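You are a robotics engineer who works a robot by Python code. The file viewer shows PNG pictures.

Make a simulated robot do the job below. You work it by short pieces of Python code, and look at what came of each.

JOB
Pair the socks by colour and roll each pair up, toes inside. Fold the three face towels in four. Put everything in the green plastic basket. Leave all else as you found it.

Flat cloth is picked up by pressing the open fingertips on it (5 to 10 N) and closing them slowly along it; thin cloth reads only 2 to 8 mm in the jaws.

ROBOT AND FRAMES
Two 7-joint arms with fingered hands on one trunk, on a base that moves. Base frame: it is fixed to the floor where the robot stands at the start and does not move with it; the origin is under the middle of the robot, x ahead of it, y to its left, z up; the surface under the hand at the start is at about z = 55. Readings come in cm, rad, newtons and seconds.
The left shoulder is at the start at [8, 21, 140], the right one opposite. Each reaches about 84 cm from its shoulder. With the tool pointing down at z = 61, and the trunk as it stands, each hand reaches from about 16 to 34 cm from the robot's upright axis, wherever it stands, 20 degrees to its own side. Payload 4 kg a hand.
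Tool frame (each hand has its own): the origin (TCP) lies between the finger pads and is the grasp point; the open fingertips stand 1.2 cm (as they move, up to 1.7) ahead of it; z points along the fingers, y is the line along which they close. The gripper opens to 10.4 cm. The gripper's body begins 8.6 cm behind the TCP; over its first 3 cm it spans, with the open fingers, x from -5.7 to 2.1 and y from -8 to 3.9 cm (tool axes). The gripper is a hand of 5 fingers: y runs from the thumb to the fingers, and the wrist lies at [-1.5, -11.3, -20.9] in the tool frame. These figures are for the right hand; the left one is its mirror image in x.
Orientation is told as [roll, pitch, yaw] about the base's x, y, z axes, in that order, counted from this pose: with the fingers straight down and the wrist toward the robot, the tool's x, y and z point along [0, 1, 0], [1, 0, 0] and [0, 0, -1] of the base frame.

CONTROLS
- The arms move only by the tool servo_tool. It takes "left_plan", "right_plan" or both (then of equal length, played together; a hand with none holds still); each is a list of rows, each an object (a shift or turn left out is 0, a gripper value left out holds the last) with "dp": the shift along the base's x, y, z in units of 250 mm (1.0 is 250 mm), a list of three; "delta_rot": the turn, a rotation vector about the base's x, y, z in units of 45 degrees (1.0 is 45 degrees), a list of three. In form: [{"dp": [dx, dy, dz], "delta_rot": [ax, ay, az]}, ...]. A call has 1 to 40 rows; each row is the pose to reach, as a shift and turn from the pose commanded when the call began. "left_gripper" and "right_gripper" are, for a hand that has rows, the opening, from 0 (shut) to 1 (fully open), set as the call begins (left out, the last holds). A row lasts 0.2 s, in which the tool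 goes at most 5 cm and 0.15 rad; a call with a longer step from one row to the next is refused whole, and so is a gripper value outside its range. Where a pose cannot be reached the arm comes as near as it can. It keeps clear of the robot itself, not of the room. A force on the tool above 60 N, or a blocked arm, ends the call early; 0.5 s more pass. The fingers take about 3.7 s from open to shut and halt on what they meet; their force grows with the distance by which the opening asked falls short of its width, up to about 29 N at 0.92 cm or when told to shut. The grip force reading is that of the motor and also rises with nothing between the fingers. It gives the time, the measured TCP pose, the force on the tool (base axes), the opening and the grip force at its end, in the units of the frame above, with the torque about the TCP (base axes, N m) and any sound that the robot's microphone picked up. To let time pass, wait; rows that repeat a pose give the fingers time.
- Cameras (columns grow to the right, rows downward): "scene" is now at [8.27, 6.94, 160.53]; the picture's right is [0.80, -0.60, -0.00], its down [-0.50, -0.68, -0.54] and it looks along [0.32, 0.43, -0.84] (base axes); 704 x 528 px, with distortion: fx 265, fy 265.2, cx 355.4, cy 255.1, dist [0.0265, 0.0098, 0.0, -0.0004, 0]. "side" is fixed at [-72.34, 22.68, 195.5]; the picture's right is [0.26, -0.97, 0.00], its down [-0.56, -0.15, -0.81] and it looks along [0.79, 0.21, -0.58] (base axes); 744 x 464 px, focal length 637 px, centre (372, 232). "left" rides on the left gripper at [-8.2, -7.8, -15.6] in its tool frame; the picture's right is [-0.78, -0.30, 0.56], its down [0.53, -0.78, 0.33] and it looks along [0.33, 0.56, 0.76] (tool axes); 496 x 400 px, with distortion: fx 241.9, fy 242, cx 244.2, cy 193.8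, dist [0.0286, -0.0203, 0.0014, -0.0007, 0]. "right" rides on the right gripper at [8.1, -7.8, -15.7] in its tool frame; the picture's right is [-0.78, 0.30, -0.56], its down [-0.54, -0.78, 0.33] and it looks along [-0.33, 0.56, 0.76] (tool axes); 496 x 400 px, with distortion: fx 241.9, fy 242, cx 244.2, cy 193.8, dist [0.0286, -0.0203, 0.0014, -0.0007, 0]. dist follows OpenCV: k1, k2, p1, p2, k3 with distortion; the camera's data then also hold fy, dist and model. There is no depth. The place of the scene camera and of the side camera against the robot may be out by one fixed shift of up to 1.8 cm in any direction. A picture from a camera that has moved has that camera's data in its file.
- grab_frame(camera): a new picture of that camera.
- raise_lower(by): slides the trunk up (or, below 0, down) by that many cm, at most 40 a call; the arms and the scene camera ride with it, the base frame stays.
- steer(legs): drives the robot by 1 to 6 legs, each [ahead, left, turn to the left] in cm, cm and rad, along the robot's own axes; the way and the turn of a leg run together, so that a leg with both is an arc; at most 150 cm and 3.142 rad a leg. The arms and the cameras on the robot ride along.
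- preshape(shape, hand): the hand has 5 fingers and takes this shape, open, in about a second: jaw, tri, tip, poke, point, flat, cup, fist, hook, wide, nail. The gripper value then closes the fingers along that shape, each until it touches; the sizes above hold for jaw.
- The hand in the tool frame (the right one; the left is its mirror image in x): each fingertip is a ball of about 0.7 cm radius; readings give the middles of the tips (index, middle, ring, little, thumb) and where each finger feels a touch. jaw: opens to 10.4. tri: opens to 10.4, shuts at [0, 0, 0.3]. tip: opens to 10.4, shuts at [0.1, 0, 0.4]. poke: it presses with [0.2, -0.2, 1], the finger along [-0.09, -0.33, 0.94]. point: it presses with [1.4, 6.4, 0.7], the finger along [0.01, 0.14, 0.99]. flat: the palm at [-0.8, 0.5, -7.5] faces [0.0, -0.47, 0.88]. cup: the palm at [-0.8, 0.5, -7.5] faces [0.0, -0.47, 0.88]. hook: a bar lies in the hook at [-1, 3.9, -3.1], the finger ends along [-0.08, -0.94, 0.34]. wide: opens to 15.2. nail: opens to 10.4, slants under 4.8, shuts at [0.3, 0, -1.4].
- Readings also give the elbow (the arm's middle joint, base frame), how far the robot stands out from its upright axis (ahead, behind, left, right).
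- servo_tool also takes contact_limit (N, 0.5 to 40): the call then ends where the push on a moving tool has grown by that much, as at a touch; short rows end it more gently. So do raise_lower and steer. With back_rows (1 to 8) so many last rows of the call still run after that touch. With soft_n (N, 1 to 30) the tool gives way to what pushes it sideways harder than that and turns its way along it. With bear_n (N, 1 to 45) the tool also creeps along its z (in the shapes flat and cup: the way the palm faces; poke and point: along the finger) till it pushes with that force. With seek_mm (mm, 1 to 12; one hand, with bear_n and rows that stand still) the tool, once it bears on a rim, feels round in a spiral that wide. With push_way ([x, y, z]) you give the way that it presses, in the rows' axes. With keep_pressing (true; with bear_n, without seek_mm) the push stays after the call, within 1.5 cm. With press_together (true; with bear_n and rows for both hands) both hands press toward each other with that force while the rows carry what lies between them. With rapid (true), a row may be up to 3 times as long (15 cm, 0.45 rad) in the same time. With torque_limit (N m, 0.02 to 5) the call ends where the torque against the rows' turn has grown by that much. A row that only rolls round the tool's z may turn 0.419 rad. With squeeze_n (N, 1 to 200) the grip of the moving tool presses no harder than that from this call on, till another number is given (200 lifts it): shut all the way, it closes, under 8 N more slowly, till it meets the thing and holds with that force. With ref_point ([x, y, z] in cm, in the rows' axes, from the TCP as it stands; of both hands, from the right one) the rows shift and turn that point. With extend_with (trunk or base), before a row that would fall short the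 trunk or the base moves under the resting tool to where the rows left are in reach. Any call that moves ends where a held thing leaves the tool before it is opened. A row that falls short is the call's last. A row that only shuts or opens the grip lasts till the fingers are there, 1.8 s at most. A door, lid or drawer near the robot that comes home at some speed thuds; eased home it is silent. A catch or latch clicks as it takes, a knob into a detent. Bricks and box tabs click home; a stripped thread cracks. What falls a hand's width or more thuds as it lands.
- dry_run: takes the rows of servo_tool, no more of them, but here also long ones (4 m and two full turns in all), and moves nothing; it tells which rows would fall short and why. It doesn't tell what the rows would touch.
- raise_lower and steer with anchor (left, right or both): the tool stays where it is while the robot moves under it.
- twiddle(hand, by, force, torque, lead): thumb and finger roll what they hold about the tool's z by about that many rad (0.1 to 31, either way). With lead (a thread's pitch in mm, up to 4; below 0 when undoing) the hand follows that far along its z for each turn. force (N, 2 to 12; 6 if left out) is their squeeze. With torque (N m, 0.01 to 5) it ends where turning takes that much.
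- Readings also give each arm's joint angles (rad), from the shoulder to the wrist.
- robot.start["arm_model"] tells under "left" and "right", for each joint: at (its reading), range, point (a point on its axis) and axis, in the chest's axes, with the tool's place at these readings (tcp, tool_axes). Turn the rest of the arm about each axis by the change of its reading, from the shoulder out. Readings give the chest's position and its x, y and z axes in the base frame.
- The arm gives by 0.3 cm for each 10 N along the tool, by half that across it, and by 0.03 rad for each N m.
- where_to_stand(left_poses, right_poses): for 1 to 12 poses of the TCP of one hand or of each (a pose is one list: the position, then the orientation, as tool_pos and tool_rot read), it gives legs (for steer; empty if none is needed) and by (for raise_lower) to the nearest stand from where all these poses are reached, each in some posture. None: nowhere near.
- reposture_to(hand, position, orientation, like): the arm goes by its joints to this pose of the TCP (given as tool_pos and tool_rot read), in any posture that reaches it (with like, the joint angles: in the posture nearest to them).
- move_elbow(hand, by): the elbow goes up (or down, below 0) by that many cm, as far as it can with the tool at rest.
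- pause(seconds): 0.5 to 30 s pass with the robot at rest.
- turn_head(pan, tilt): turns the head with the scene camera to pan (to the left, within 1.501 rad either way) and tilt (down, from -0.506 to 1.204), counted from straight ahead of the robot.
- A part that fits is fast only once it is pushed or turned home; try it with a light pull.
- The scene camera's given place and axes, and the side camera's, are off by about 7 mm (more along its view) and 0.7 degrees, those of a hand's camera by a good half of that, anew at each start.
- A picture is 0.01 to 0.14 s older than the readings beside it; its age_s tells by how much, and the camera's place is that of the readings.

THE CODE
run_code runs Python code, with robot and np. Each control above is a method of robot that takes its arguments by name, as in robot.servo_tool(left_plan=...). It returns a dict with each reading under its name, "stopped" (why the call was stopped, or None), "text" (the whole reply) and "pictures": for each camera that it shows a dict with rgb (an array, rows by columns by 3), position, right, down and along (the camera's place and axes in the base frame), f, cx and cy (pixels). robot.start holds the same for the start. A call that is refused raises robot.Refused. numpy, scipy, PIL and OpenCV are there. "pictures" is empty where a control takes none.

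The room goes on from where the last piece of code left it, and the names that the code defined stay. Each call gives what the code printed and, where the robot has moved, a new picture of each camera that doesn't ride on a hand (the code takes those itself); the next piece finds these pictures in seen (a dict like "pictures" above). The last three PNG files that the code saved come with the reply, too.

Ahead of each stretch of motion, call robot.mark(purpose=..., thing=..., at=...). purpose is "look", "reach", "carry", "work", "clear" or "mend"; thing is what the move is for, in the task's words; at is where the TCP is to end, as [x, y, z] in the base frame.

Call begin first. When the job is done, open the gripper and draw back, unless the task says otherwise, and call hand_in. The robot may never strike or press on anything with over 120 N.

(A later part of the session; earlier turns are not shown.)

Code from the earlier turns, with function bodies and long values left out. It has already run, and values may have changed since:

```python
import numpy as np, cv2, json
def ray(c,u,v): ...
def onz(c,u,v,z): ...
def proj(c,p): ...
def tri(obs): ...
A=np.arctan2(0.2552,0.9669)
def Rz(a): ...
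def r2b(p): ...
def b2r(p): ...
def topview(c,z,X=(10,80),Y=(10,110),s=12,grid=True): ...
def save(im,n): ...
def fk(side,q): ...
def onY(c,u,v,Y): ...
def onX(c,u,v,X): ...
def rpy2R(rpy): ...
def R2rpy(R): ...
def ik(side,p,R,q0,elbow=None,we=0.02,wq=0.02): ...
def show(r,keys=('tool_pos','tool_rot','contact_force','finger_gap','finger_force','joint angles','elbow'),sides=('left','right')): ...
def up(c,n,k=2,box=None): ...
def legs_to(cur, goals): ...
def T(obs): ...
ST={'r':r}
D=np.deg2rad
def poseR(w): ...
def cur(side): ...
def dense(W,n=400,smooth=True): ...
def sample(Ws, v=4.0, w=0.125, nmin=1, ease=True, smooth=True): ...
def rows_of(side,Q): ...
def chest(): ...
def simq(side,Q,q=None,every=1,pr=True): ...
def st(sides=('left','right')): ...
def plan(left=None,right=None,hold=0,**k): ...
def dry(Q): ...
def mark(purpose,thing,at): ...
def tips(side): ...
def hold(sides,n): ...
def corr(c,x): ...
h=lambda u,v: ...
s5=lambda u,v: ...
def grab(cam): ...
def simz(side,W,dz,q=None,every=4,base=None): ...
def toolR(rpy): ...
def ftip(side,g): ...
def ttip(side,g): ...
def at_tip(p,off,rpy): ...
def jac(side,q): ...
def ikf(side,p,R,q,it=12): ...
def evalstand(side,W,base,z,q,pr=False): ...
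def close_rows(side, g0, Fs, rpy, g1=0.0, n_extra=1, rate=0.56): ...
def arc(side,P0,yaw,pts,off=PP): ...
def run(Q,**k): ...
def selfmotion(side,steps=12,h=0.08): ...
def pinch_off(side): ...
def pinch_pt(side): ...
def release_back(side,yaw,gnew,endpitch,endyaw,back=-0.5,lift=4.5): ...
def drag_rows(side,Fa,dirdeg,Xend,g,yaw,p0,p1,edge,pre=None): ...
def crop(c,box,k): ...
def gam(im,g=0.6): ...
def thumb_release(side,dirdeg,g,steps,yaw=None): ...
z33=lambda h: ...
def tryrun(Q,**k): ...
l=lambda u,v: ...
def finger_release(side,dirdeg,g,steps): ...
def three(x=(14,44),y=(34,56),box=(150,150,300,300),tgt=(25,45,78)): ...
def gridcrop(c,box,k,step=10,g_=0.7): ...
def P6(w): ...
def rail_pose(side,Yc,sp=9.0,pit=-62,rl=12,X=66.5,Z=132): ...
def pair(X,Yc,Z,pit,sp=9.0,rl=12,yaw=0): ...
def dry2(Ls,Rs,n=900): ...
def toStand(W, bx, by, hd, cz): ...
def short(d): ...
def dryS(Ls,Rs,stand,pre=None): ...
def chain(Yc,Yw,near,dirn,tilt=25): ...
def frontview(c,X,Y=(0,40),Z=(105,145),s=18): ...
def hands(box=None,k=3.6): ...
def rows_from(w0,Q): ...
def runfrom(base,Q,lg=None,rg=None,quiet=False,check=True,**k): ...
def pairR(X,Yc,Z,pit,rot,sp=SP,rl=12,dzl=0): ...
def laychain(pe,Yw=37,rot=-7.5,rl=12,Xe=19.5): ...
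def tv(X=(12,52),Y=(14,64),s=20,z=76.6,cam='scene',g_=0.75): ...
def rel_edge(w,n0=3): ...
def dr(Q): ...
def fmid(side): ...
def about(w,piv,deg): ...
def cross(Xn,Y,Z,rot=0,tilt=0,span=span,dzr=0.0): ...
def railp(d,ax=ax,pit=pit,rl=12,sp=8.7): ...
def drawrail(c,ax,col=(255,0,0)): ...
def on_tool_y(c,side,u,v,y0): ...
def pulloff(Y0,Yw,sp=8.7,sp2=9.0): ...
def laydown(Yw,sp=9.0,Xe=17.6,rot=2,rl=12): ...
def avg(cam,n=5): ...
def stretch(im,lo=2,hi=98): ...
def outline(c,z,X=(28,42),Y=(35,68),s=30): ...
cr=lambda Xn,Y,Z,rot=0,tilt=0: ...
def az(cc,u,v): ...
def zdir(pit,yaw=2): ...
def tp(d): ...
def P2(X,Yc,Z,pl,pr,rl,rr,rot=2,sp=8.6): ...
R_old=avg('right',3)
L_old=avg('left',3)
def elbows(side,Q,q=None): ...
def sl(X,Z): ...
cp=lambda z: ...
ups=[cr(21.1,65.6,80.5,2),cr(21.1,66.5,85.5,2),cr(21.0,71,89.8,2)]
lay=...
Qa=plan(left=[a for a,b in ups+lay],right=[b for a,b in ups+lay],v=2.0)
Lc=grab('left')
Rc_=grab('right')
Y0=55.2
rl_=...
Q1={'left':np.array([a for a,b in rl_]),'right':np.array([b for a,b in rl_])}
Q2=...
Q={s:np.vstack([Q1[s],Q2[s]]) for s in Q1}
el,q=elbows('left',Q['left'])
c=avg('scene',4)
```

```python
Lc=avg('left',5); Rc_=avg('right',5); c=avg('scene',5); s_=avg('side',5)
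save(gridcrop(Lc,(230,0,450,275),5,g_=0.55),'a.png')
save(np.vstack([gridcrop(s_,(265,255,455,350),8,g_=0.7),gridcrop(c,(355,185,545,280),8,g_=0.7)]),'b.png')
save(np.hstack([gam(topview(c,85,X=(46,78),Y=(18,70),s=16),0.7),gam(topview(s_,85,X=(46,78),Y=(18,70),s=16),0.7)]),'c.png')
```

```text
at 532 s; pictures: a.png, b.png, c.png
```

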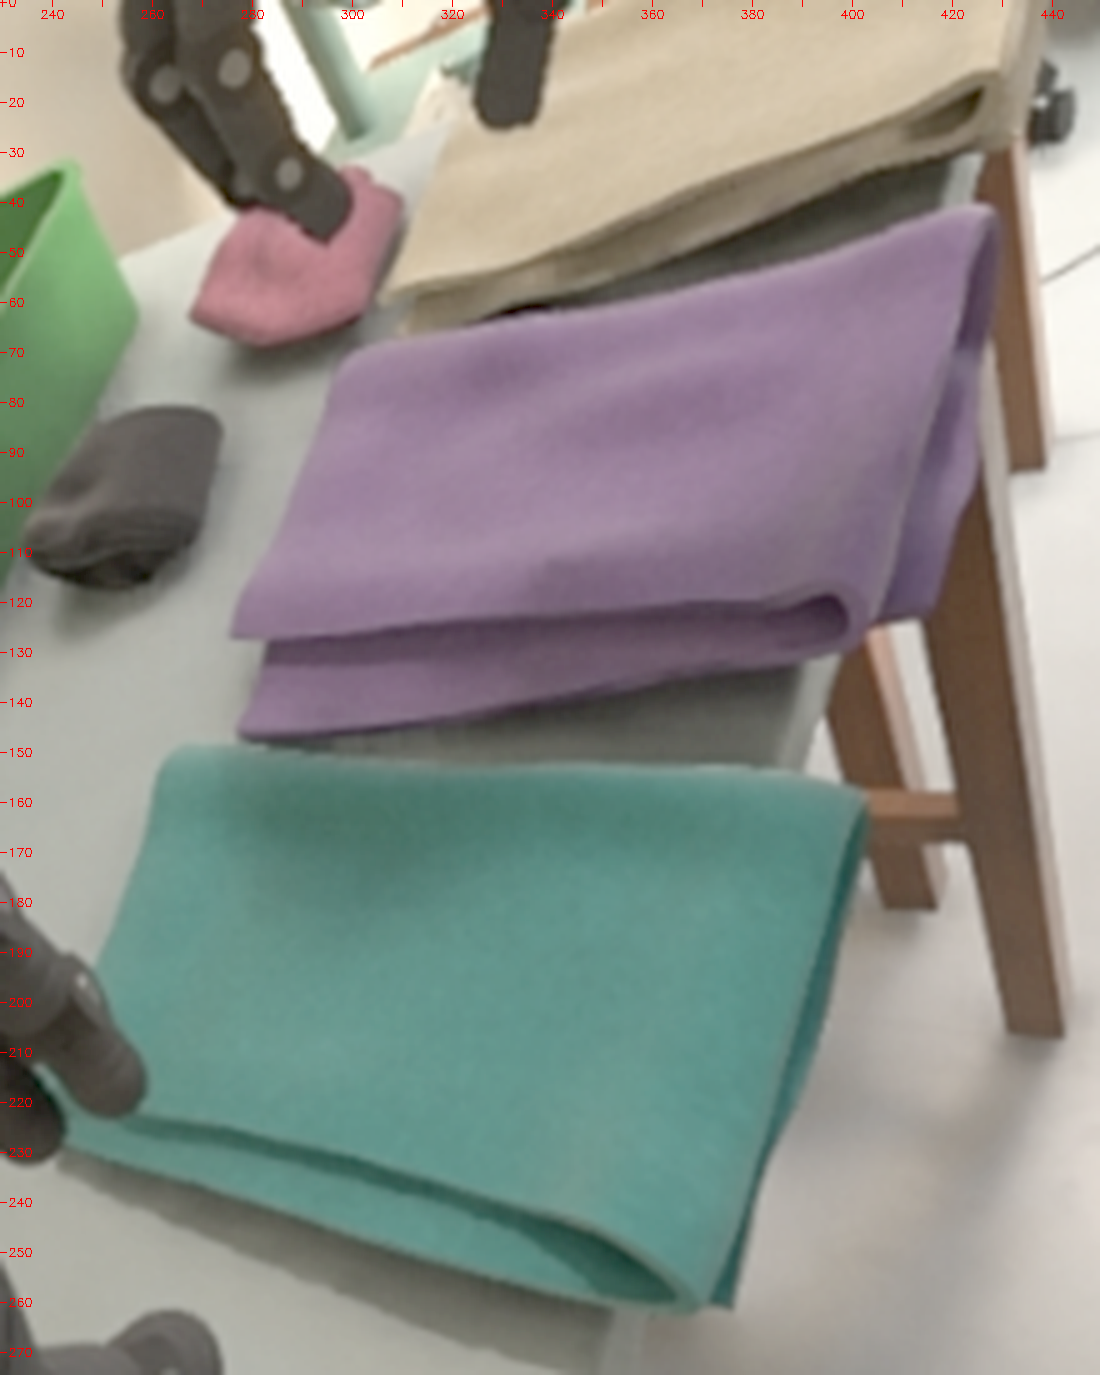

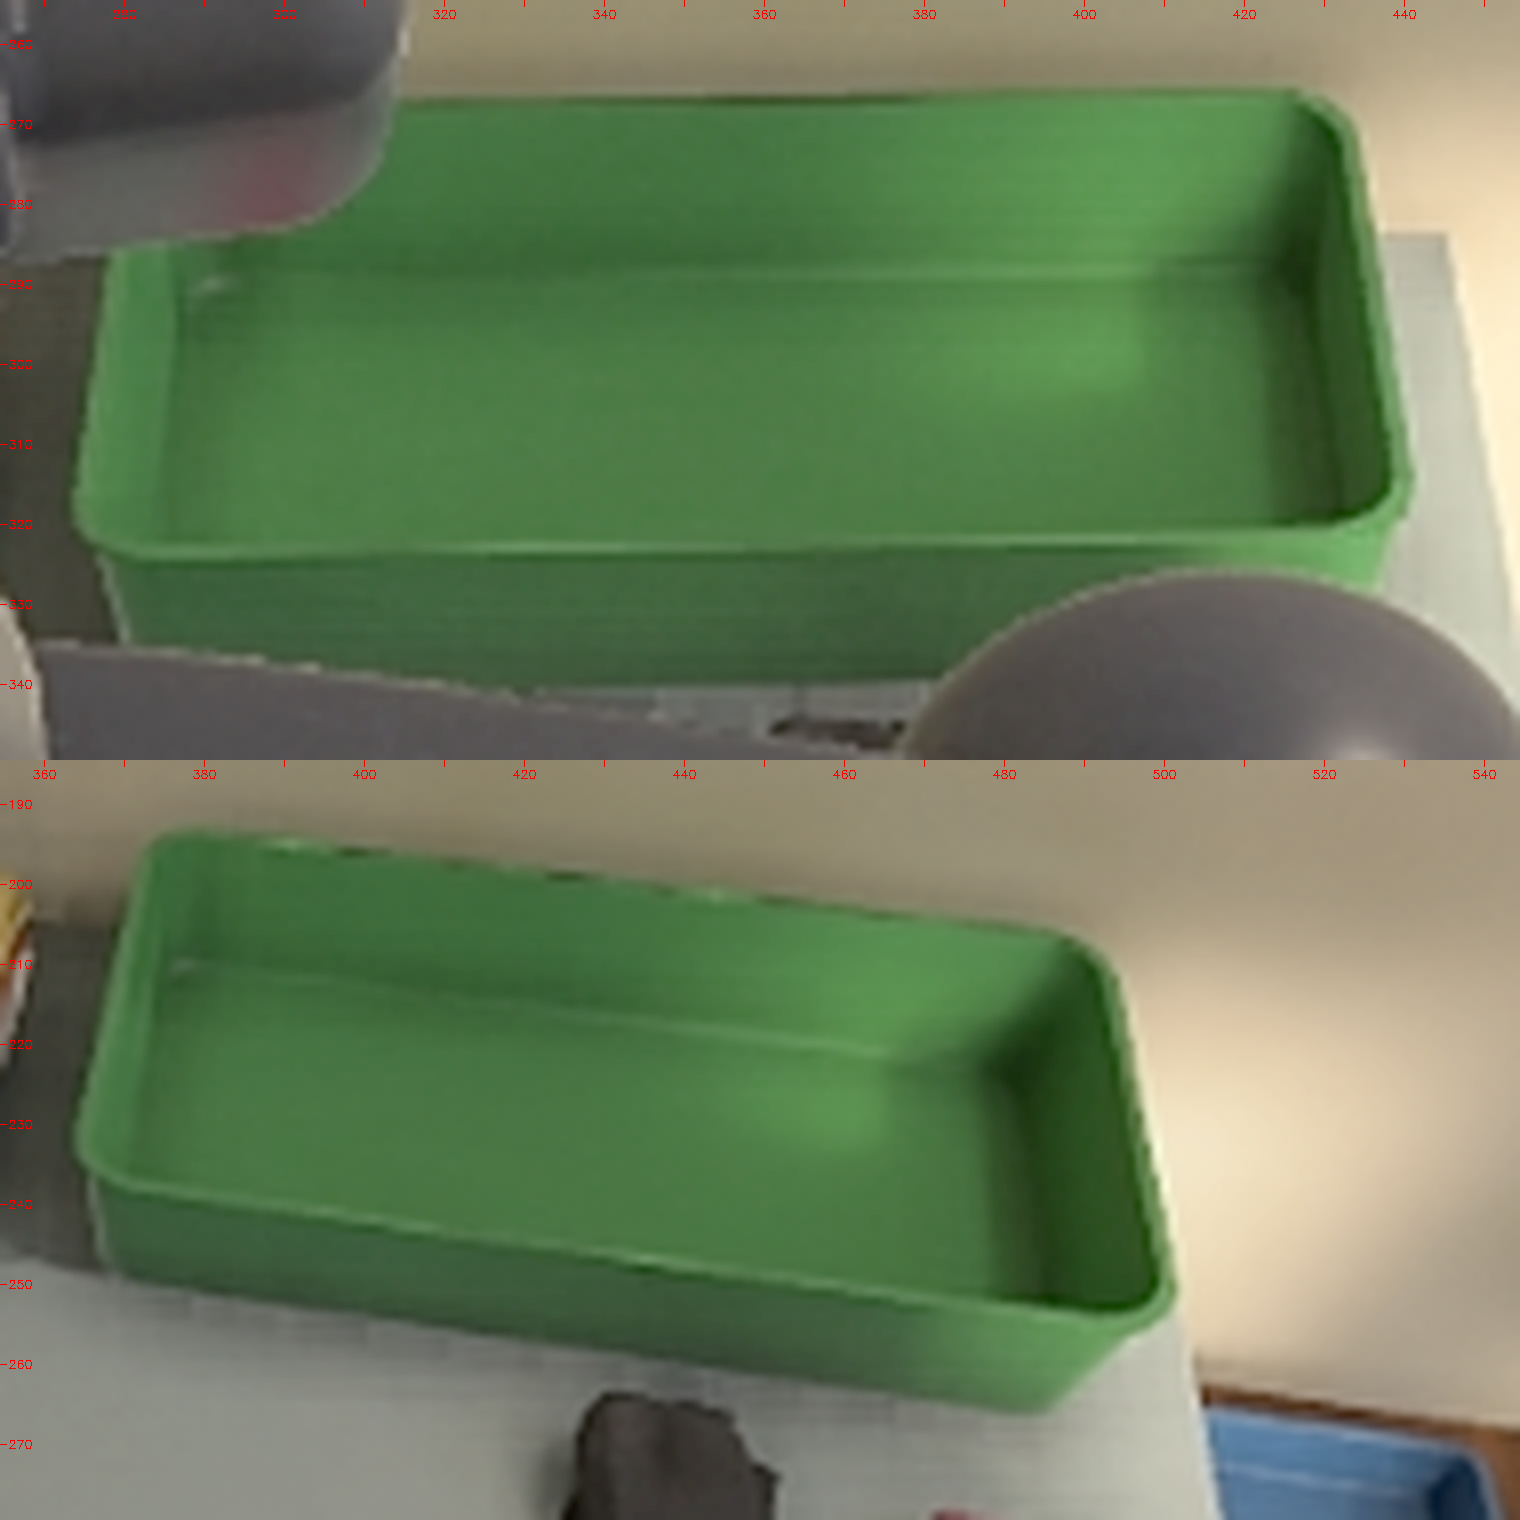

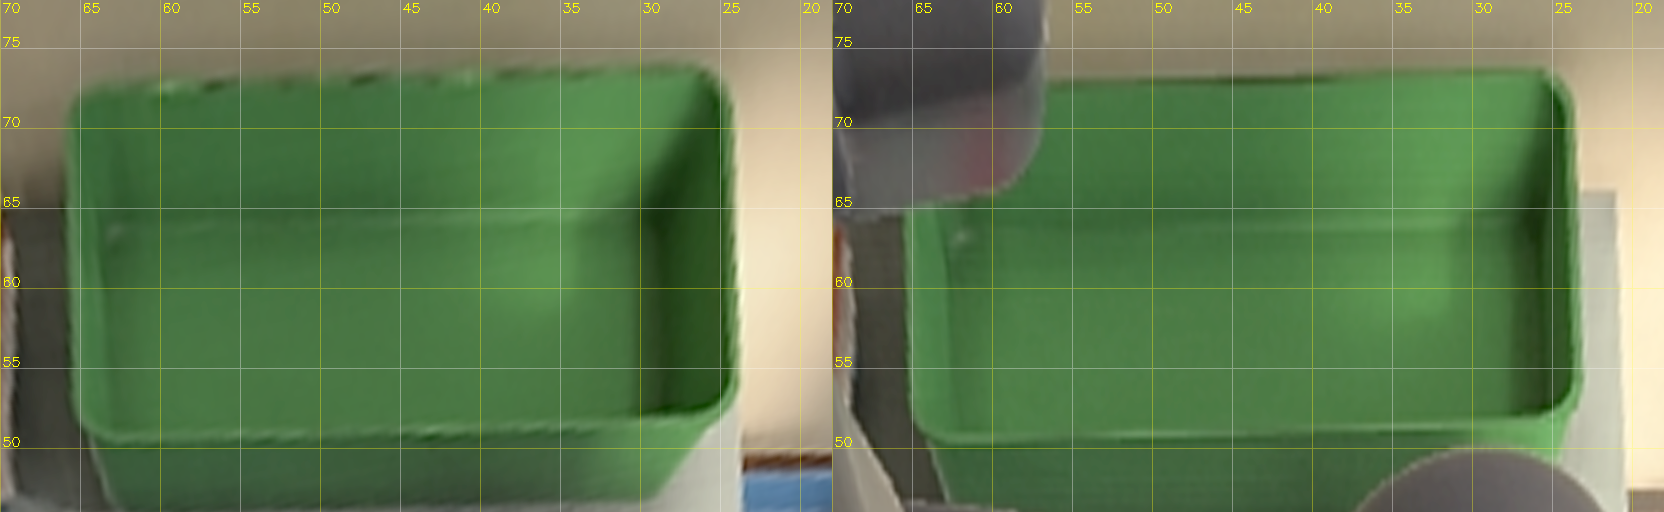

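```python
for z in (83,84,85):
    pass
ims=[]
for z in (83.2,84.8):
    ims.append(np.hstack([gam(topview(cc,z,X=(46,78),Y=(18,70),s=12),0.7) for cc in (c,Lc,Rc_)]))
ims.append(np.hstack([gam(topview(cc,76.3,X=(46,78),Y=(18,70),s=12),0.7) for cc in (c,Lc,Rc_)]))
save(np.vstack(ims),'a.png')
print(b2r(Lc['position']),b2r(Rc_['position']),b2r(c['position']))
save(np.hstack([gam(L_old['rgb'],0.7),gam(R_old['rgb'],0.7)]),'b.png')
```

```text
[  8.33120435  70.45741729 103.1717685 ] [ 12.4086641   41.02739598 102.09502385] [ -5.00416764  55.88370376 146.0994572 ]
at 532 s; pictures: a.png, b.png
```

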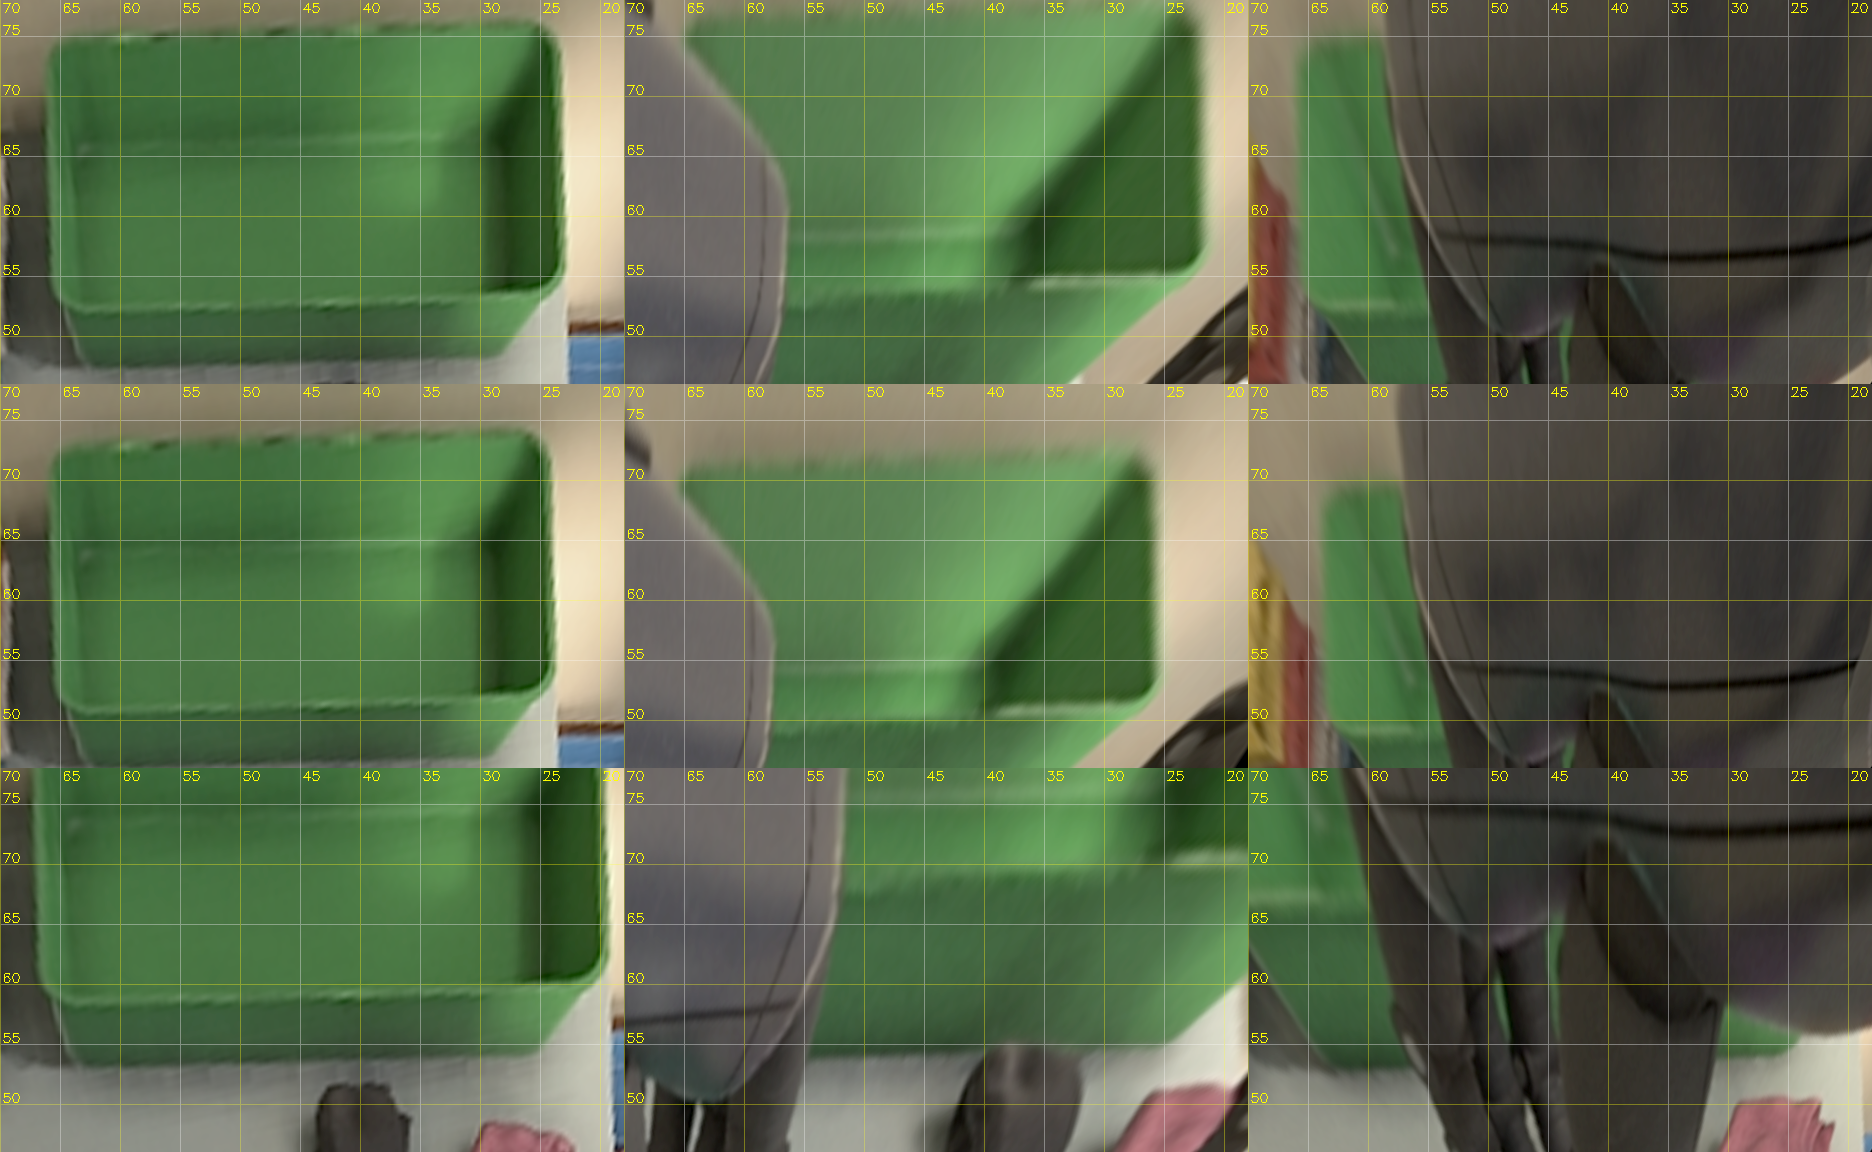

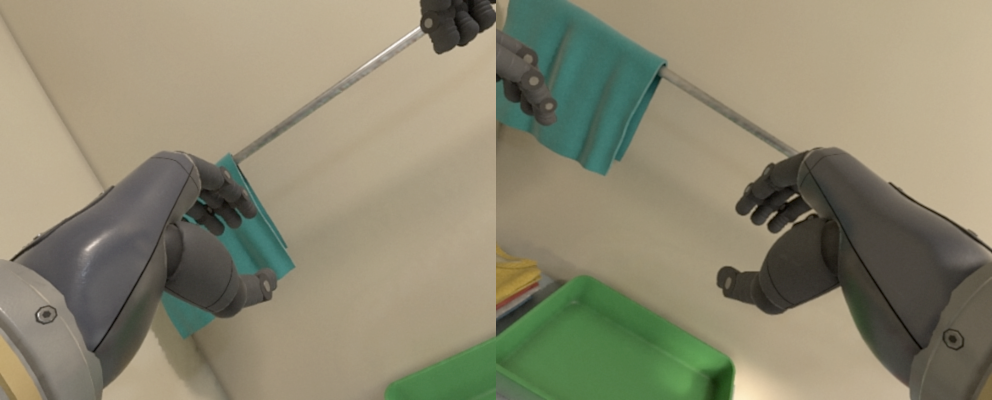

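```python
RHO=24
def pickposes(Xt,Yc,rho=RHO,p=-68,g0=6.6):
    rpy=[rho,p,2]
    Th=np.array([Xt-0.95,Yc,76.35])
    pin=at_tip(Th,ttip('left',0.75),rpy)
    opn=at_tip(Th+[-0.25,0,-2.75],ttip('left',g0),rpy)
    pre=list(np.array(opn)+[-4.5,-1.5,0.6,0,0,0])
    return pre,opn,pin
def liftposes(Xt,Yc,rho=RHO):
    return [[Xt+0.6,Yc,81,rho,-60,2],[Xt+3,Yc,87,rho,-46,2],[Xt+8,Yc,93.5,rho,-28,2],[Xt+13,Yc,100.5,rho,-12,2]]
def layposes(zs=0,Xc=62.0,rho=RHO,yw=-88.3):
    P=[(19,99,-10),(27,96.5,-20),(33,93.5,-28),(37.5,89,-32),(41,85+zs*0.4,-32),(44,81+zs*0.8,-28),(45.5,78.7+zs,-25)]
    return [[Xc-0.03*(y-35),y,z,rho,p,yw] for y,z,p in P]
def dryL(Ls,stand,pre=[]):
    L_=pre+toStand(Ls,*stand)
    return short(robot.dry_run(left_plan=rows_of('left',np.array(L_,float))))
pre,opn,pin=pickposes(17.9,59.6); print(np.round([pre,opn,pin],1))
parkrel=None
for stand in [(-22,38,-5,113),(-20,36,0,113),(-24,40,-10,113),(-18,34,0,115),(-20,34,-10,116)]:
    print('pick',stand,dryL([pre,opn,pin]+liftposes(17.9,59.6),stand))
for stand in [(-12,35,-20,113),(-12,36,-28,113),(-13,33,-25,116),(-12,38,-25,119),(-14,36,-30,113)]:
    print('lay',stand,dryL([[45,30,102,RHO,-10,-60]]+layposes(),stand))
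```

```text
[[ 13.5  58.   78.1  24.  -68.    2. ]
 [ 18.   59.5  77.5  24.  -68.    2. ]
 [ 17.1  59.5  77.5  24.  -68.    2. ]]
pick (-22, 38, -5, 113) left : row 7 (row 7: joint 5, 7 at its end (1 is at the shoulder); short by 1.8 cm and 0.052 rad
pick (-20, 36, 0, 113) left : row 7 (row 7: joint 5, 7 at its end (1 is at the shoulder); short by 2.6 cm and 0.087 rad
pick (-24, 40, -10, 113) left : row 7 (row 7: joint 5, 7 at its end (1 is at the shoulder); short by 1.0 cm and 0.035 rad
pick (-18, 34, 0, 115) left : row 7 (row 7: joint 1, 2 at its end (1 is at the shoulder); short by 3.4 cm and 0.105 rad
pick (-20, 34, -10, 116) left : row 7 (row 7: joint 1 at its end (1 is at the shoulder); short by 6.0 cm and 0.192 rad
lay (-12, 35, -20, 113) OK
lay (-12, 36, -28, 113) OK
lay (-13, 33, -25, 116) OK
lay (-12, 38, -25, 119) OK
lay (-14, 36, -30, 113) OK
at 532 s; pictures: scene, side
```

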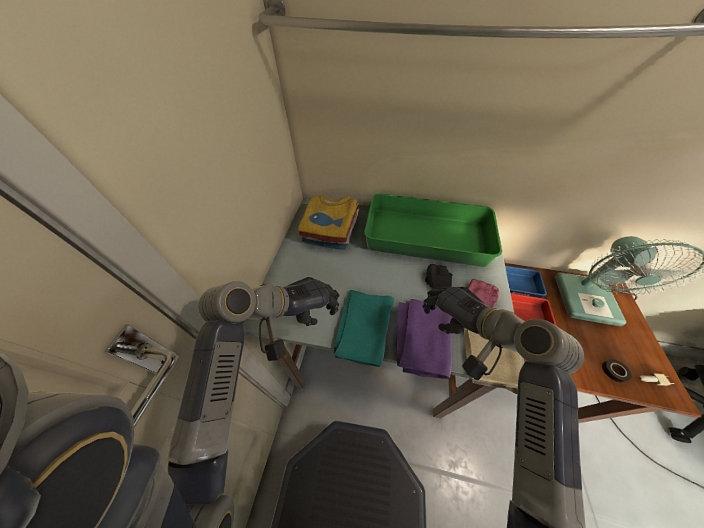

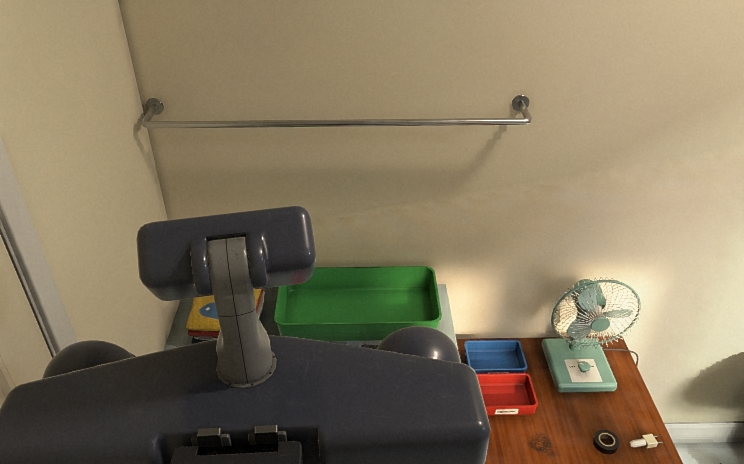

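```python
def liftposes(Xt,Yc,rho=RHO,yw=0):
    return [[Xt+0.6,Yc,81,rho,-62,2],[Xt+3,Yc,87,rho,-50,2+yw*0.4],[Xt+8,Yc,93.5,rho,-35,2+yw*0.8],[Xt+13,Yc-1,100.5,rho,-22,2+yw*1.3],[Xt+18,Yc-4,103,rho,-12,-45]]
def simS(Ls,stand,q=None,pr=False):
    L_=toStand(Ls,*stand); Qq=sample({'left':[cur('left')]+L_ if q is None else L_})['left']
    c_,Rc=chest(); q=np.array(ST['r']['left_joint angles']) if q is None else q; out=[]
    for w in Qq:
        p,Rr=poseR(w); q,e,el=ik('left',Rc.T@(p-c_),Rc.T@Rr,q,wq=0.05); out.append(np.concatenate([q,[e],el]))
    out=np.array(out)
    if pr: print(out[::2].round(2))
    return out
for stand in [(-22,32,-5,119),(-22,28,-5,119),(-24,34,-15,119),(-26,34,-25,119),(-20,28,0,119),(-22,36,-10,119)]:
    for yw in (0,-12):
        Ls=[pre,opn,pin]+liftposes(17.9,59.6,yw=yw)
        o=simS(Ls,stand)
        print(stand,yw,dryL(Ls,stand)[:70],'| sim end',o[-1,:7].round(2),'maxerr',o[:,7].max().round(1),'elbow y',o[:,9].min().round(0),o[:,9].max().round(0),'j2min',o[:,1].min().round(2))
```

```text
(-22, 32, -5, 119) 0 left : row 7, 8 (row 7: joint 1 at its end (1 is at the shoulder); sho | sim end [-1.66 -1.15  1.29  1.99  2.86  0.44 -2.32] maxerr 13.9 elbow y 1.0 49.0 j2min -1.15
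(-22, 32, -5, 119) -12 left : row 7 (row 7: joint 1 at its end (1 is at the shoulder); short  | sim end [ 1.02  0.92 -0.88  1.82  0.9  -1.32 -0.49] maxerr 12.4 elbow y -0.0 41.0 j2min -0.85
(-22, 28, -5, 119) 0 left : row 7, 8 (row 7: joint 5, 7 at its end (1 is at the shoulder);  | sim end [-1.57 -1.15  1.3   1.94  2.86  0.29 -2.33] maxerr 14.9 elbow y 2.0 48.0 j2min -1.15
(-22, 28, -5, 119) -12 OK | sim end [ 0.97  0.83 -0.66  1.77  0.89 -1.43 -0.69] maxerr 0.0 elbow y 2.0 39.0 j2min -0.8
(-24, 34, -15, 119) 0 left : row 7 (row 7: joint 1 at its end (1 is at the shoulder); short  | sim end [-1.45 -1.15  1.26  2.05  2.86  0.47 -2.34] maxerr 15.2 elbow y -1.0 48.0 j2min -1.15
(-24, 34, -15, 119) -12 OK | sim end [ 1.14  0.83 -0.77  1.87  0.84 -1.41 -0.54] maxerr 0.0 elbow y -1.0 41.0 j2min -0.93
(-26, 34, -25, 119) 0 OK | sim end [-1.18 -1.15  1.25  2.05  2.86  0.39 -2.36] maxerr 14.1 elbow y -2.0 46.0 j2min -1.15
(-26, 34, -25, 119) -12 OK | sim end [-1.18 -1.15  1.25  2.05  2.86  0.39 -2.36] maxerr 14.1 elbow y -2.0 46.0 j2min -1.15
(-20, 28, 0, 119) 0 left : row 7, 8 (row 7: joint 1, 5 at its end (1 is at the shoulder);  | sim end [-1.66 -1.15  1.3   1.96  2.86  0.32 -2.33] maxerr 14.3 elbow y 3.0 49.0 j2min -1.15
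(-20, 28, 0, 119) -12 OK | sim end [ 0.91  0.85 -0.73  1.79  0.91 -1.4  -0.64] maxerr 0.0 elbow y 3.0 39.0 j2min -0.79
(-22, 36, -10, 119) 0 left : row 7, 8 (row 7: joint 1 at its end (1 is at the shoulder); sho | sim end [ 0.99  0.82 -0.8   1.91  0.77 -1.42 -0.45] maxerr 13.1 elbow y -7.0 39.0 j2min -1.15
(-22, 36, -10, 119) -12 left : row 7 (row 7: joint 1 at its end (1 is at the shoulder); short  | sim end [ 1.03  0.86 -0.86  1.91  0.8  -1.39 -0.42] maxerr 10.9 elbow y -4.0 40.0 j2min -0.95
at 532 s; pictures: scene, side
```

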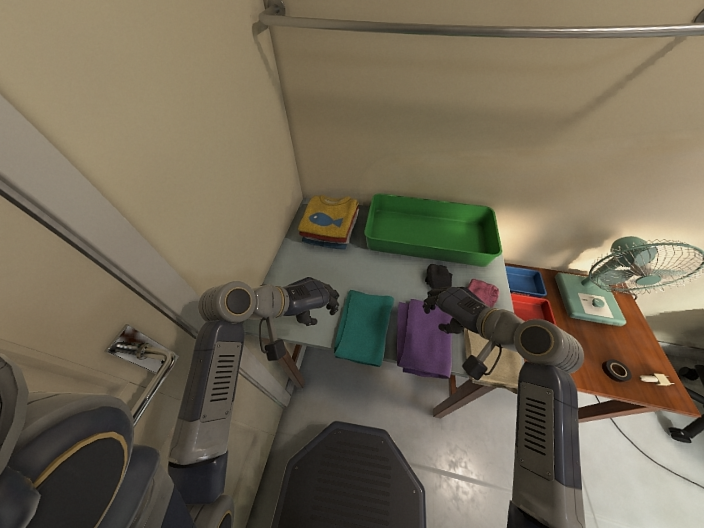

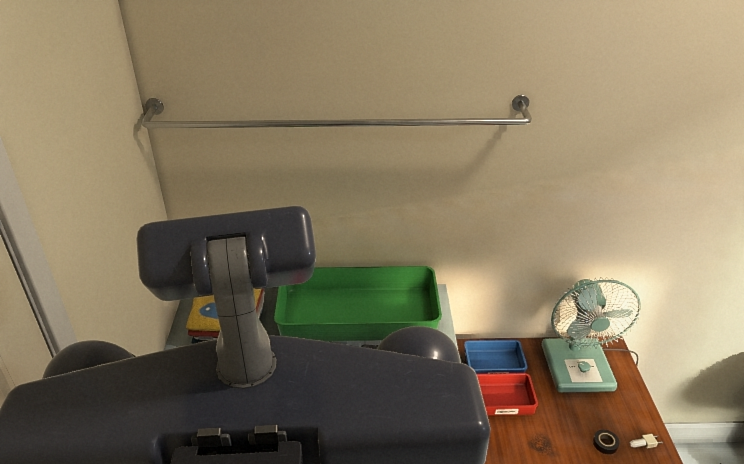

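```python
save(np.hstack([gridcrop(c,(255,330,555,528),4,step=20,g_=0.55),np.pad(gridcrop(Lc,(396,130,496,394),3,step=20,g_=0.6),((0,0),(0,0),(0,0)))]),'a.png')
for uv in [(440,416),(433,411),(303,386),(560,422)]: print(uv,b2r(onz(c,*uv,0)).round(1))
print(b2r(onz(Lc,438,207,0)).round(1),b2r(onz(Lc,432,207,0)).round(1))
for z in (20,28): print(z,[b2r(onz(c,*uv,z)).round(1).tolist() for uv in [(333,423),(385,430),(423,472),(287,465),(426,520)]], b2r(onz(Lc,484,258,z)).round(1))
```

```text
(440, 416) [23.2 20.2  0. ]
(433, 411) [24.5 23.5  0. ]
(303, 386) [21.3 87.7  0. ]
(560, 422) [ 33.8 -33.3   0. ]
[23.5 22.8  0. ] [25.2 23.1  0. ]
20 [[7.5, 67.0, 20.0], [9.7, 46.3, 20.0], [0.4, 31.1, 20.0], [-8.3, 80.1, 20.0], [-11.3, 29.6, 20.0]] [ 9.  44.2 20. ]
28 [[6.7, 66.3, 28.0], [8.8, 46.9, 28.0], [0.1, 32.6, 28.0], [-8.1, 78.5, 28.0], [-10.9, 31.3, 28.0]] [ 9.  46.8 28. ]
at 532 s; pictures: a.png
```

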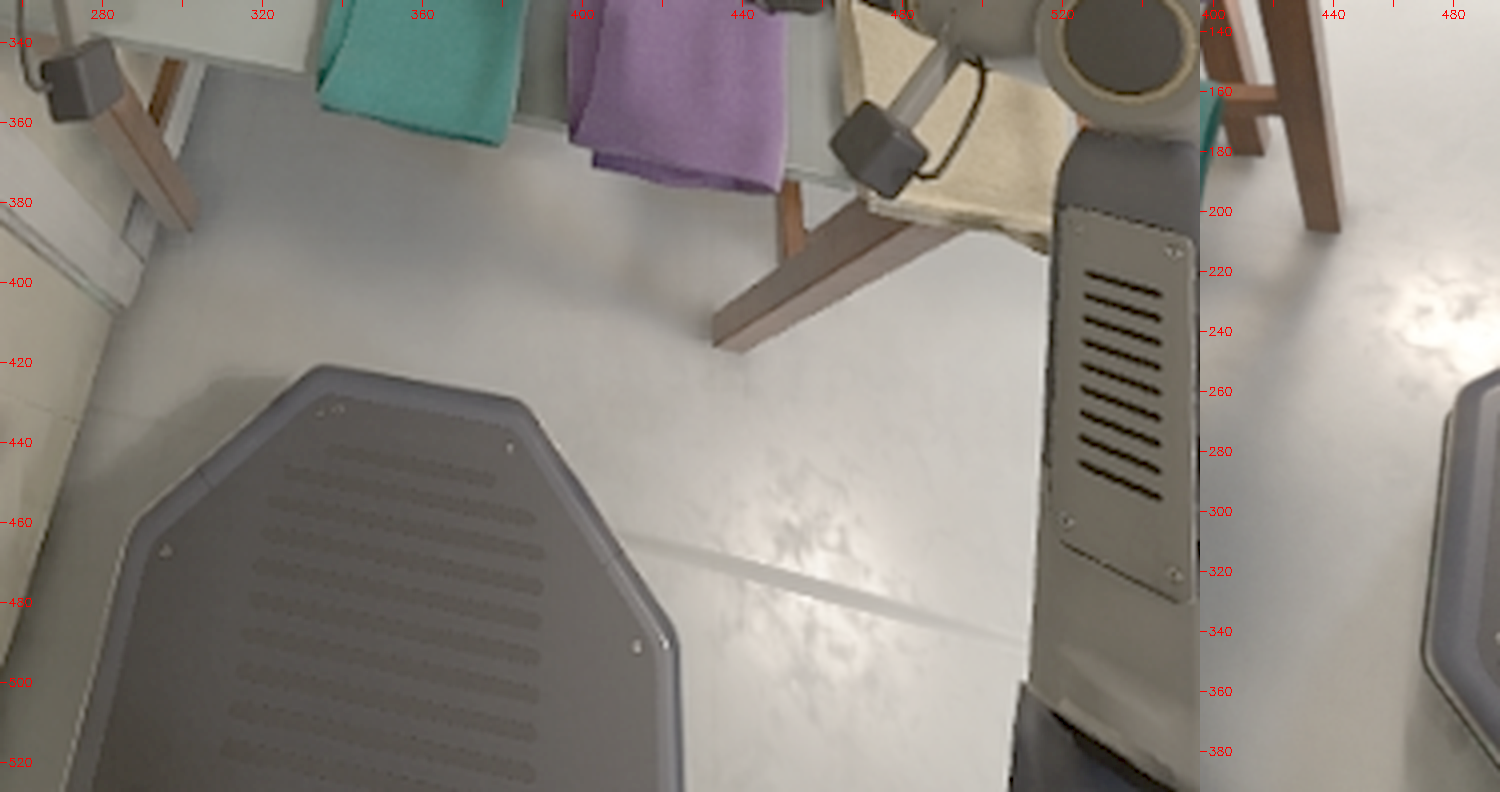

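```python
RHO=8
pre,opn,pin=pickposes(17.9,59.6,rho=RHO)
for stand in [(-22,40,-10,114),(-22,36,-10,114),(-24,40,-20,114),(-20,36,0,114),(-26,40,-28,114),(-20,38,-10,117),(-22,38,-20,117)]:
    for yw in (0,-10):
        Ls=[pre,opn,pin]+liftposes(17.9,59.6,rho=RHO,yw=yw)
        o=simS(Ls,stand)
        print(stand,yw,dryL(Ls,stand)[:70],'| sim end',o[-1,:7].round(2),'maxerr',o[:,7].max().round(1),'elbow y',o[:,9].min().round(0),o[:,9].max().round(0),'j2min',o[:,1].min().round(2))
for stand in [(-8,38,-28,114),(-8,36,-22,114),(-8,38,-28,117),(-9,38,-32,114),(-8,36,-20,111)]:
    print('lay',stand,dryL([[45,30,102,RHO,-10,-60]]+layposes(rho=RHO),stand))
```

```text
(-22, 40, -10, 114) 0 left : row 7, 8 (row 7: joint 1 at its end (1 is at the shoulder); sho | sim end [ 0.42  0.57 -0.75  2.11  2.86  1.51 -3.  ] maxerr 19.9 elbow y -1.0 28.0 j2min -0.96
(-22, 40, -10, 114) -10 OK | sim end [ 1.87 -1.15 -1.73  2.25 -0.49 -1.15 -1.4 ] maxerr 19.2 elbow y -6.0 20.0 j2min -1.15
(-22, 36, -10, 114) 0 left : row 7 (row 7: joint 1 at its end (1 is at the shoulder); short  | sim end [ 0.84  1.   -0.51  1.69  1.04 -1.66 -0.41] maxerr 0.0 elbow y 0.0 40.0 j2min -0.91
(-22, 36, -10, 114) -10 OK | sim end [ 0.77  0.97 -0.41  1.69  0.97 -1.72 -0.45] maxerr 0.0 elbow y 0.0 38.0 j2min -0.91
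(-24, 40, -20, 114) 0 left : row 7 (row 7: joint 1 at its end (1 is at the shoulder); short  | sim end [ 0.97  0.97 -0.48  1.76  0.99 -1.7  -0.37] maxerr 0.0 elbow y -2.0 41.0 j2min -1.0
(-24, 40, -20, 114) -10 OK | sim end [ 0.96  0.96 -0.47  1.76  0.98 -1.7  -0.37] maxerr 0.0 elbow y -2.0 41.0 j2min -1.0
(-20, 36, 0, 114) 0 left : row 7, 8 (row 7: joint 1 at its end (1 is at the shoulder); sho | sim end [ 1.87 -1.15 -1.78  2.17 -0.46 -1.25 -1.44] maxerr 18.3 elbow y -6.0 20.0 j2min -1.15
(-20, 36, 0, 114) -10 OK | sim end [ 0.67  1.05 -0.6   1.65  1.05 -1.58 -0.37] maxerr 0.0 elbow y 2.0 37.0 j2min -0.87
(-26, 40, -28, 114) 0 OK | sim end [-1.87 -0.49  1.92  2.24  2.86  1.31 -3.  ] maxerr 21.8 elbow y -3.0 39.0 j2min -1.03
(-26, 40, -28, 114) -10 OK | sim end [ 0.99  0.92 -0.24  1.74  0.89 -1.83 -0.5 ] maxerr 0.0 elbow y -3.0 40.0 j2min -1.03
(-20, 38, -10, 117) 0 left : row 7 (row 7: joint 1 at its end (1 is at the shoulder); short  | sim end [ 1.87 -1.15 -1.63  2.29 -0.43 -1.18 -1.49] maxerr 18.3 elbow y -6.0 20.0 j2min -1.15
(-20, 38, -10, 117) -10 OK | sim end [ 0.85  0.87 -0.55  1.81  0.97 -1.64 -0.39] maxerr 0.0 elbow y 0.0 38.0 j2min -0.94
(-22, 38, -20, 117) 0 OK | sim end [-1.87 -0.45  1.76  2.27  2.86  1.31 -3.  ] maxerr 20.6 elbow y -1.0 45.0 j2min -1.06
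(-22, 38, -20, 117) -10 OK | sim end [ 0.89  0.8  -0.28  1.83  0.88 -1.8  -0.52] maxerr 0.0 elbow y -1.0 37.0 j2min -0.99
lay (-8, 38, -28, 114) OK
lay (-8, 36, -22, 114) OK
lay (-8, 38, -28, 117) OK
lay (-9, 38, -32, 114) OK
lay (-8, 36, -20, 111) OK
at 532 s; pictures: scene, side
```

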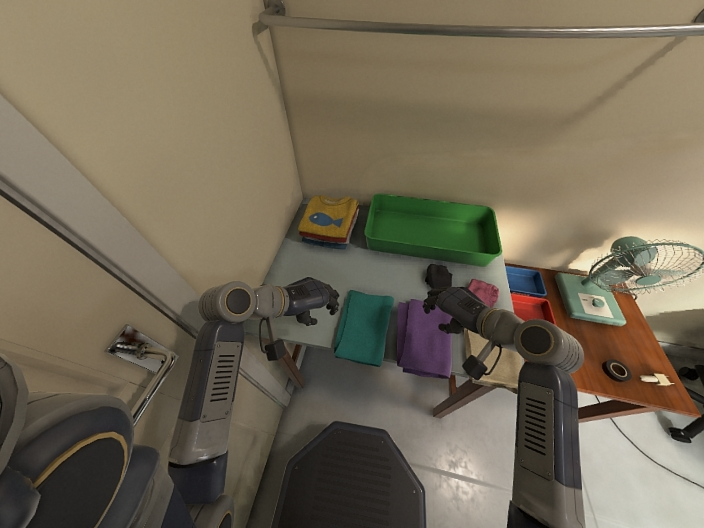

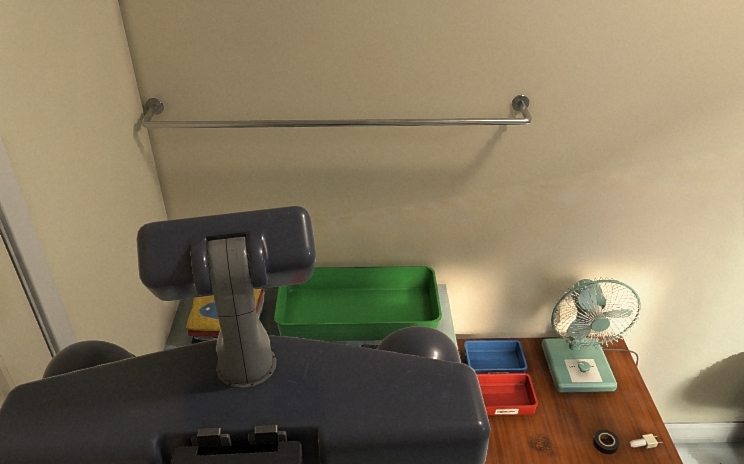

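```python
RHO=6
def approach(Xt,Yc):
    pre,opn,pin=pickposes(Xt,Yc,rho=RHO)
    return [[20,Yc,86,RHO,-12,0],[15.5,Yc-0.3,81.5,RHO,-42,2],[pre[0],Yc-0.4,pre[2],RHO,-68,2]],opn,pin
ap,opn,pin=approach(17.9,59.6)
for stand in [(-22,36,-10,115),(-22,38,-10,115),(-22,40,-10,115),(-24,38,-20,115),(-24,40,-20,115),(-24,42,-20,115),(-27,40,-28,115),(-27,42,-28,115)]:
    for yw in (0,-6):
        Ls=ap+[opn,pin]+liftposes(17.9,59.6,rho=RHO,yw=yw)
        o=simS(Ls,stand)
        print(stand,yw,dryL(Ls,stand)[:60],'| sim end',o[-1,:7].round(2),'maxerr',o[:,7].max().round(1),'elbow y',o[:,9].min().round(0),o[:,9].max().round(0),'j2min',o[:,1].min().round(2))
```

```text
(-22, 36, -10, 115) 0 OK | sim end [ 0.33  0.91  0.18  1.67  0.6  -1.96 -0.72] maxerr 0.0 elbow y 15.0 28.0 j2min -0.92
(-22, 36, -10, 115) -6 OK | sim end [ 0.23  0.93  0.32  1.67  0.49 -2.01 -0.8 ] maxerr 0.0 elbow y 15.0 25.0 j2min -0.92
(-22, 38, -10, 115) 0 OK | sim end [ 0.36  0.89  0.08  1.7   0.64 -1.92 -0.63] maxerr 0.0 elbow y 14.0 28.0 j2min -0.92
(-22, 38, -10, 115) -6 OK | sim end [ 0.23  0.91  0.25  1.7   0.51 -1.97 -0.72] maxerr 0.0 elbow y 14.0 25.0 j2min -0.92
(-22, 40, -10, 115) 0 OK | sim end [ 0.39  0.88 -0.03  1.71  0.68 -1.87 -0.55] maxerr 0.0 elbow y 10.0 29.0 j2min -0.94
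(-22, 40, -10, 115) -6 OK | sim end [ 0.25  0.89  0.14  1.71  0.56 -1.93 -0.64] maxerr 0.0 elbow y 10.0 26.0 j2min -0.94
(-24, 38, -20, 115) 0 OK | sim end [ 0.5   0.89  0.22  1.72  0.59 -2.   -0.72] maxerr 0.0 elbow y 12.0 31.0 j2min -0.96
(-24, 38, -20, 115) -6 OK | sim end [ 0.48  0.9   0.23  1.72  0.58 -2.01 -0.73] maxerr 0.0 elbow y 12.0 31.0 j2min -0.97
(-24, 40, -20, 115) 0 OK | sim end [ 0.52  0.88  0.11  1.74  0.63 -1.96 -0.64] maxerr 0.0 elbow y 10.0 31.0 j2min -0.96
(-24, 40, -20, 115) -6 OK | sim end [ 0.4   0.89  0.27  1.74  0.52 -2.01 -0.72] maxerr 0.0 elbow y 10.0 29.0 j2min -0.97
(-24, 42, -20, 115) 0 OK | sim end [ 0.55  0.86  0.01  1.76  0.66 -1.91 -0.55] maxerr 0.0 elbow y 6.0 32.0 j2min -0.98
(-24, 42, -20, 115) -6 OK | sim end [ 0.41  0.88  0.18  1.76  0.54 -1.97 -0.65] maxerr 0.0 elbow y 6.0 29.0 j2min -0.98
(-27, 40, -28, 115) 0 OK | sim end [ 0.62  0.91  0.24  1.68  0.57 -1.99 -0.75] maxerr 0.0 elbow y 9.0 34.0 j2min -0.93
(-27, 40, -28, 115) -6 OK | sim end [ 0.58  0.92  0.29  1.68  0.53 -2.01 -0.78] maxerr 0.0 elbow y 9.0 33.0 j2min -0.93
(-27, 42, -28, 115) 0 left : row 8 (row 8: the arm would meet the robot's body; sh | sim end [ 0.65  0.89  0.13  1.71  0.61 -1.95 -0.66] maxerr 0.0 elbow y 7.0 34.0 j2min -0.93
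(-27, 42, -28, 115) -6 OK | sim end [ 0.51  0.91  0.31  1.71  0.48 -2.   -0.76] maxerr 0.0 elbow y 7.0 31.0 j2min -0.93
at 532 s; pictures: scene, side
```

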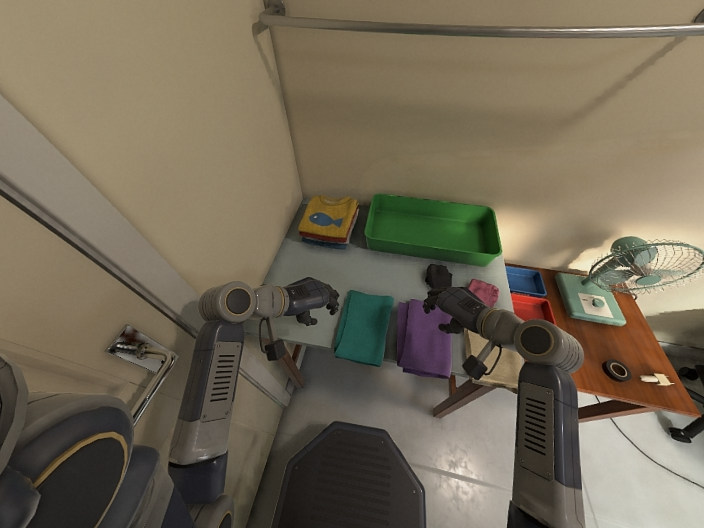

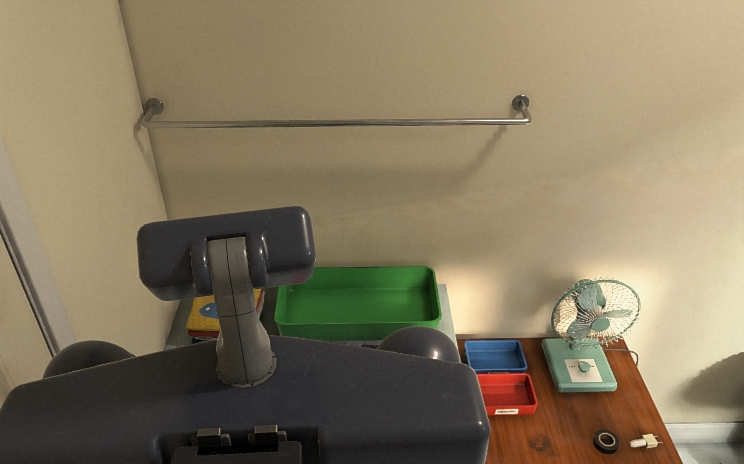

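```python
def goto(X,Y,hd):
    lg_=legs_to(ST['r']['robot x, y, heading'],[(X,Y,D(hd))])
    ST['r']=robot.steer(legs=lg_); r_=ST['r']; x_,y_,h_=r_['robot x, y, heading']
    print('base',b2r([x_,y_,0]).round(1),round(np.rad2deg(h_-A),1),r_['stopped']); 
    for l in r_['text'].split('\n'):
        if 'sound' in l or 'bump' in l: print('  !!',l)
mark('reach','teal face towel',pin)
goto(-23,37,-15); st()
wr=cur('right')
Q=plan(left=[[21,50,94,3,-11,-30],[20,59.6,97,RHO,-12,0]],right=[wr+[-1,-2,5,0,-4,-10],wr+[-2,-5,10,0,-10,-25]])
r=tryrun(Q,lg=6.6,rg=3.2)
if r is not None:
    ST['r']=robot.raise_lower(by=115-ST['r']['chest position'][2]); st()
c=avg('scene',3); Lc=avg('left',3)
save(np.hstack([gam(topview(c,77.3,X=(10,42),Y=(46,74),s=22),0.6),gam(topview(Lc,77.3,X=(10,42),Y=(46,74),s=22),0.6)]),'a.png')
```

```text
base [-22.8  36.5   0. ] -14.7 None
t 534.3 stopped: None chest z 125.87
  left [17.1, 38.4, 89.0, 0.2, -10.2, -63.8] F [-0.2, 0.6, 0.6] gap 3.18 gf 0.0 q [0.08, -0.15, 0.06, 2.03, 0.68, -1.39, -0.94] elb [-16.0, 56.0, 96.0]
  right [13.5, 12.2, 88.9, 0.3, -13.8, 26.2] F [0.0, 0.4, -2.2] gap 3.25 gf 0.2 q [-0.36, -0.13, 0.53, 1.97, 0.74, -1.26, -0.88] elb [-26.0, 15.0, 96.0]
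t 536.9 stopped: None chest z 125.87
  left [20.1, 59.8, 97.0, 5.9, -12.3, -0.1] F [0.3, -2.5, -1.9] gap 6.65 gf 0.0 q [0.31, -0.26, 0.2, 2.39, 0.14, -1.27, -0.22] elb [-19.0, 54.0, 97.0]
  right [11.6, 7.3, 99.0, 0.2, -23.8, 1.4] F [-0.1, -0.3, -2.1] gap 3.25 gf 0.0 q [-0.24, -0.29, 0.5, 2.32, 0.61, -1.1, -0.45] elb [-31.0, 16.0, 98.0]
t 538.7 stopped: None chest z 114.97
  left [20.0, 59.7, 86.2, 5.9, -12.3, -0.2] F [1.1, -0.9, -0.3] gap 6.65 gf 0.0 q [0.32, -0.26, 0.19, 2.4, 0.14, -1.27, -0.22] elb [-19.0, 54.0, 86.0]
  right [11.5, 7.3, 88.2, 0.1, -23.8, 1.5] F [-0.4, -0.2, -0.4] gap 3.25 gf 0.0 q [-0.25, -0.29, 0.52, 2.33, 0.61, -1.1, -0.45] elb [-31.0, 16.0, 87.0]
at 539 s; pictures: scene, side, a.png
```

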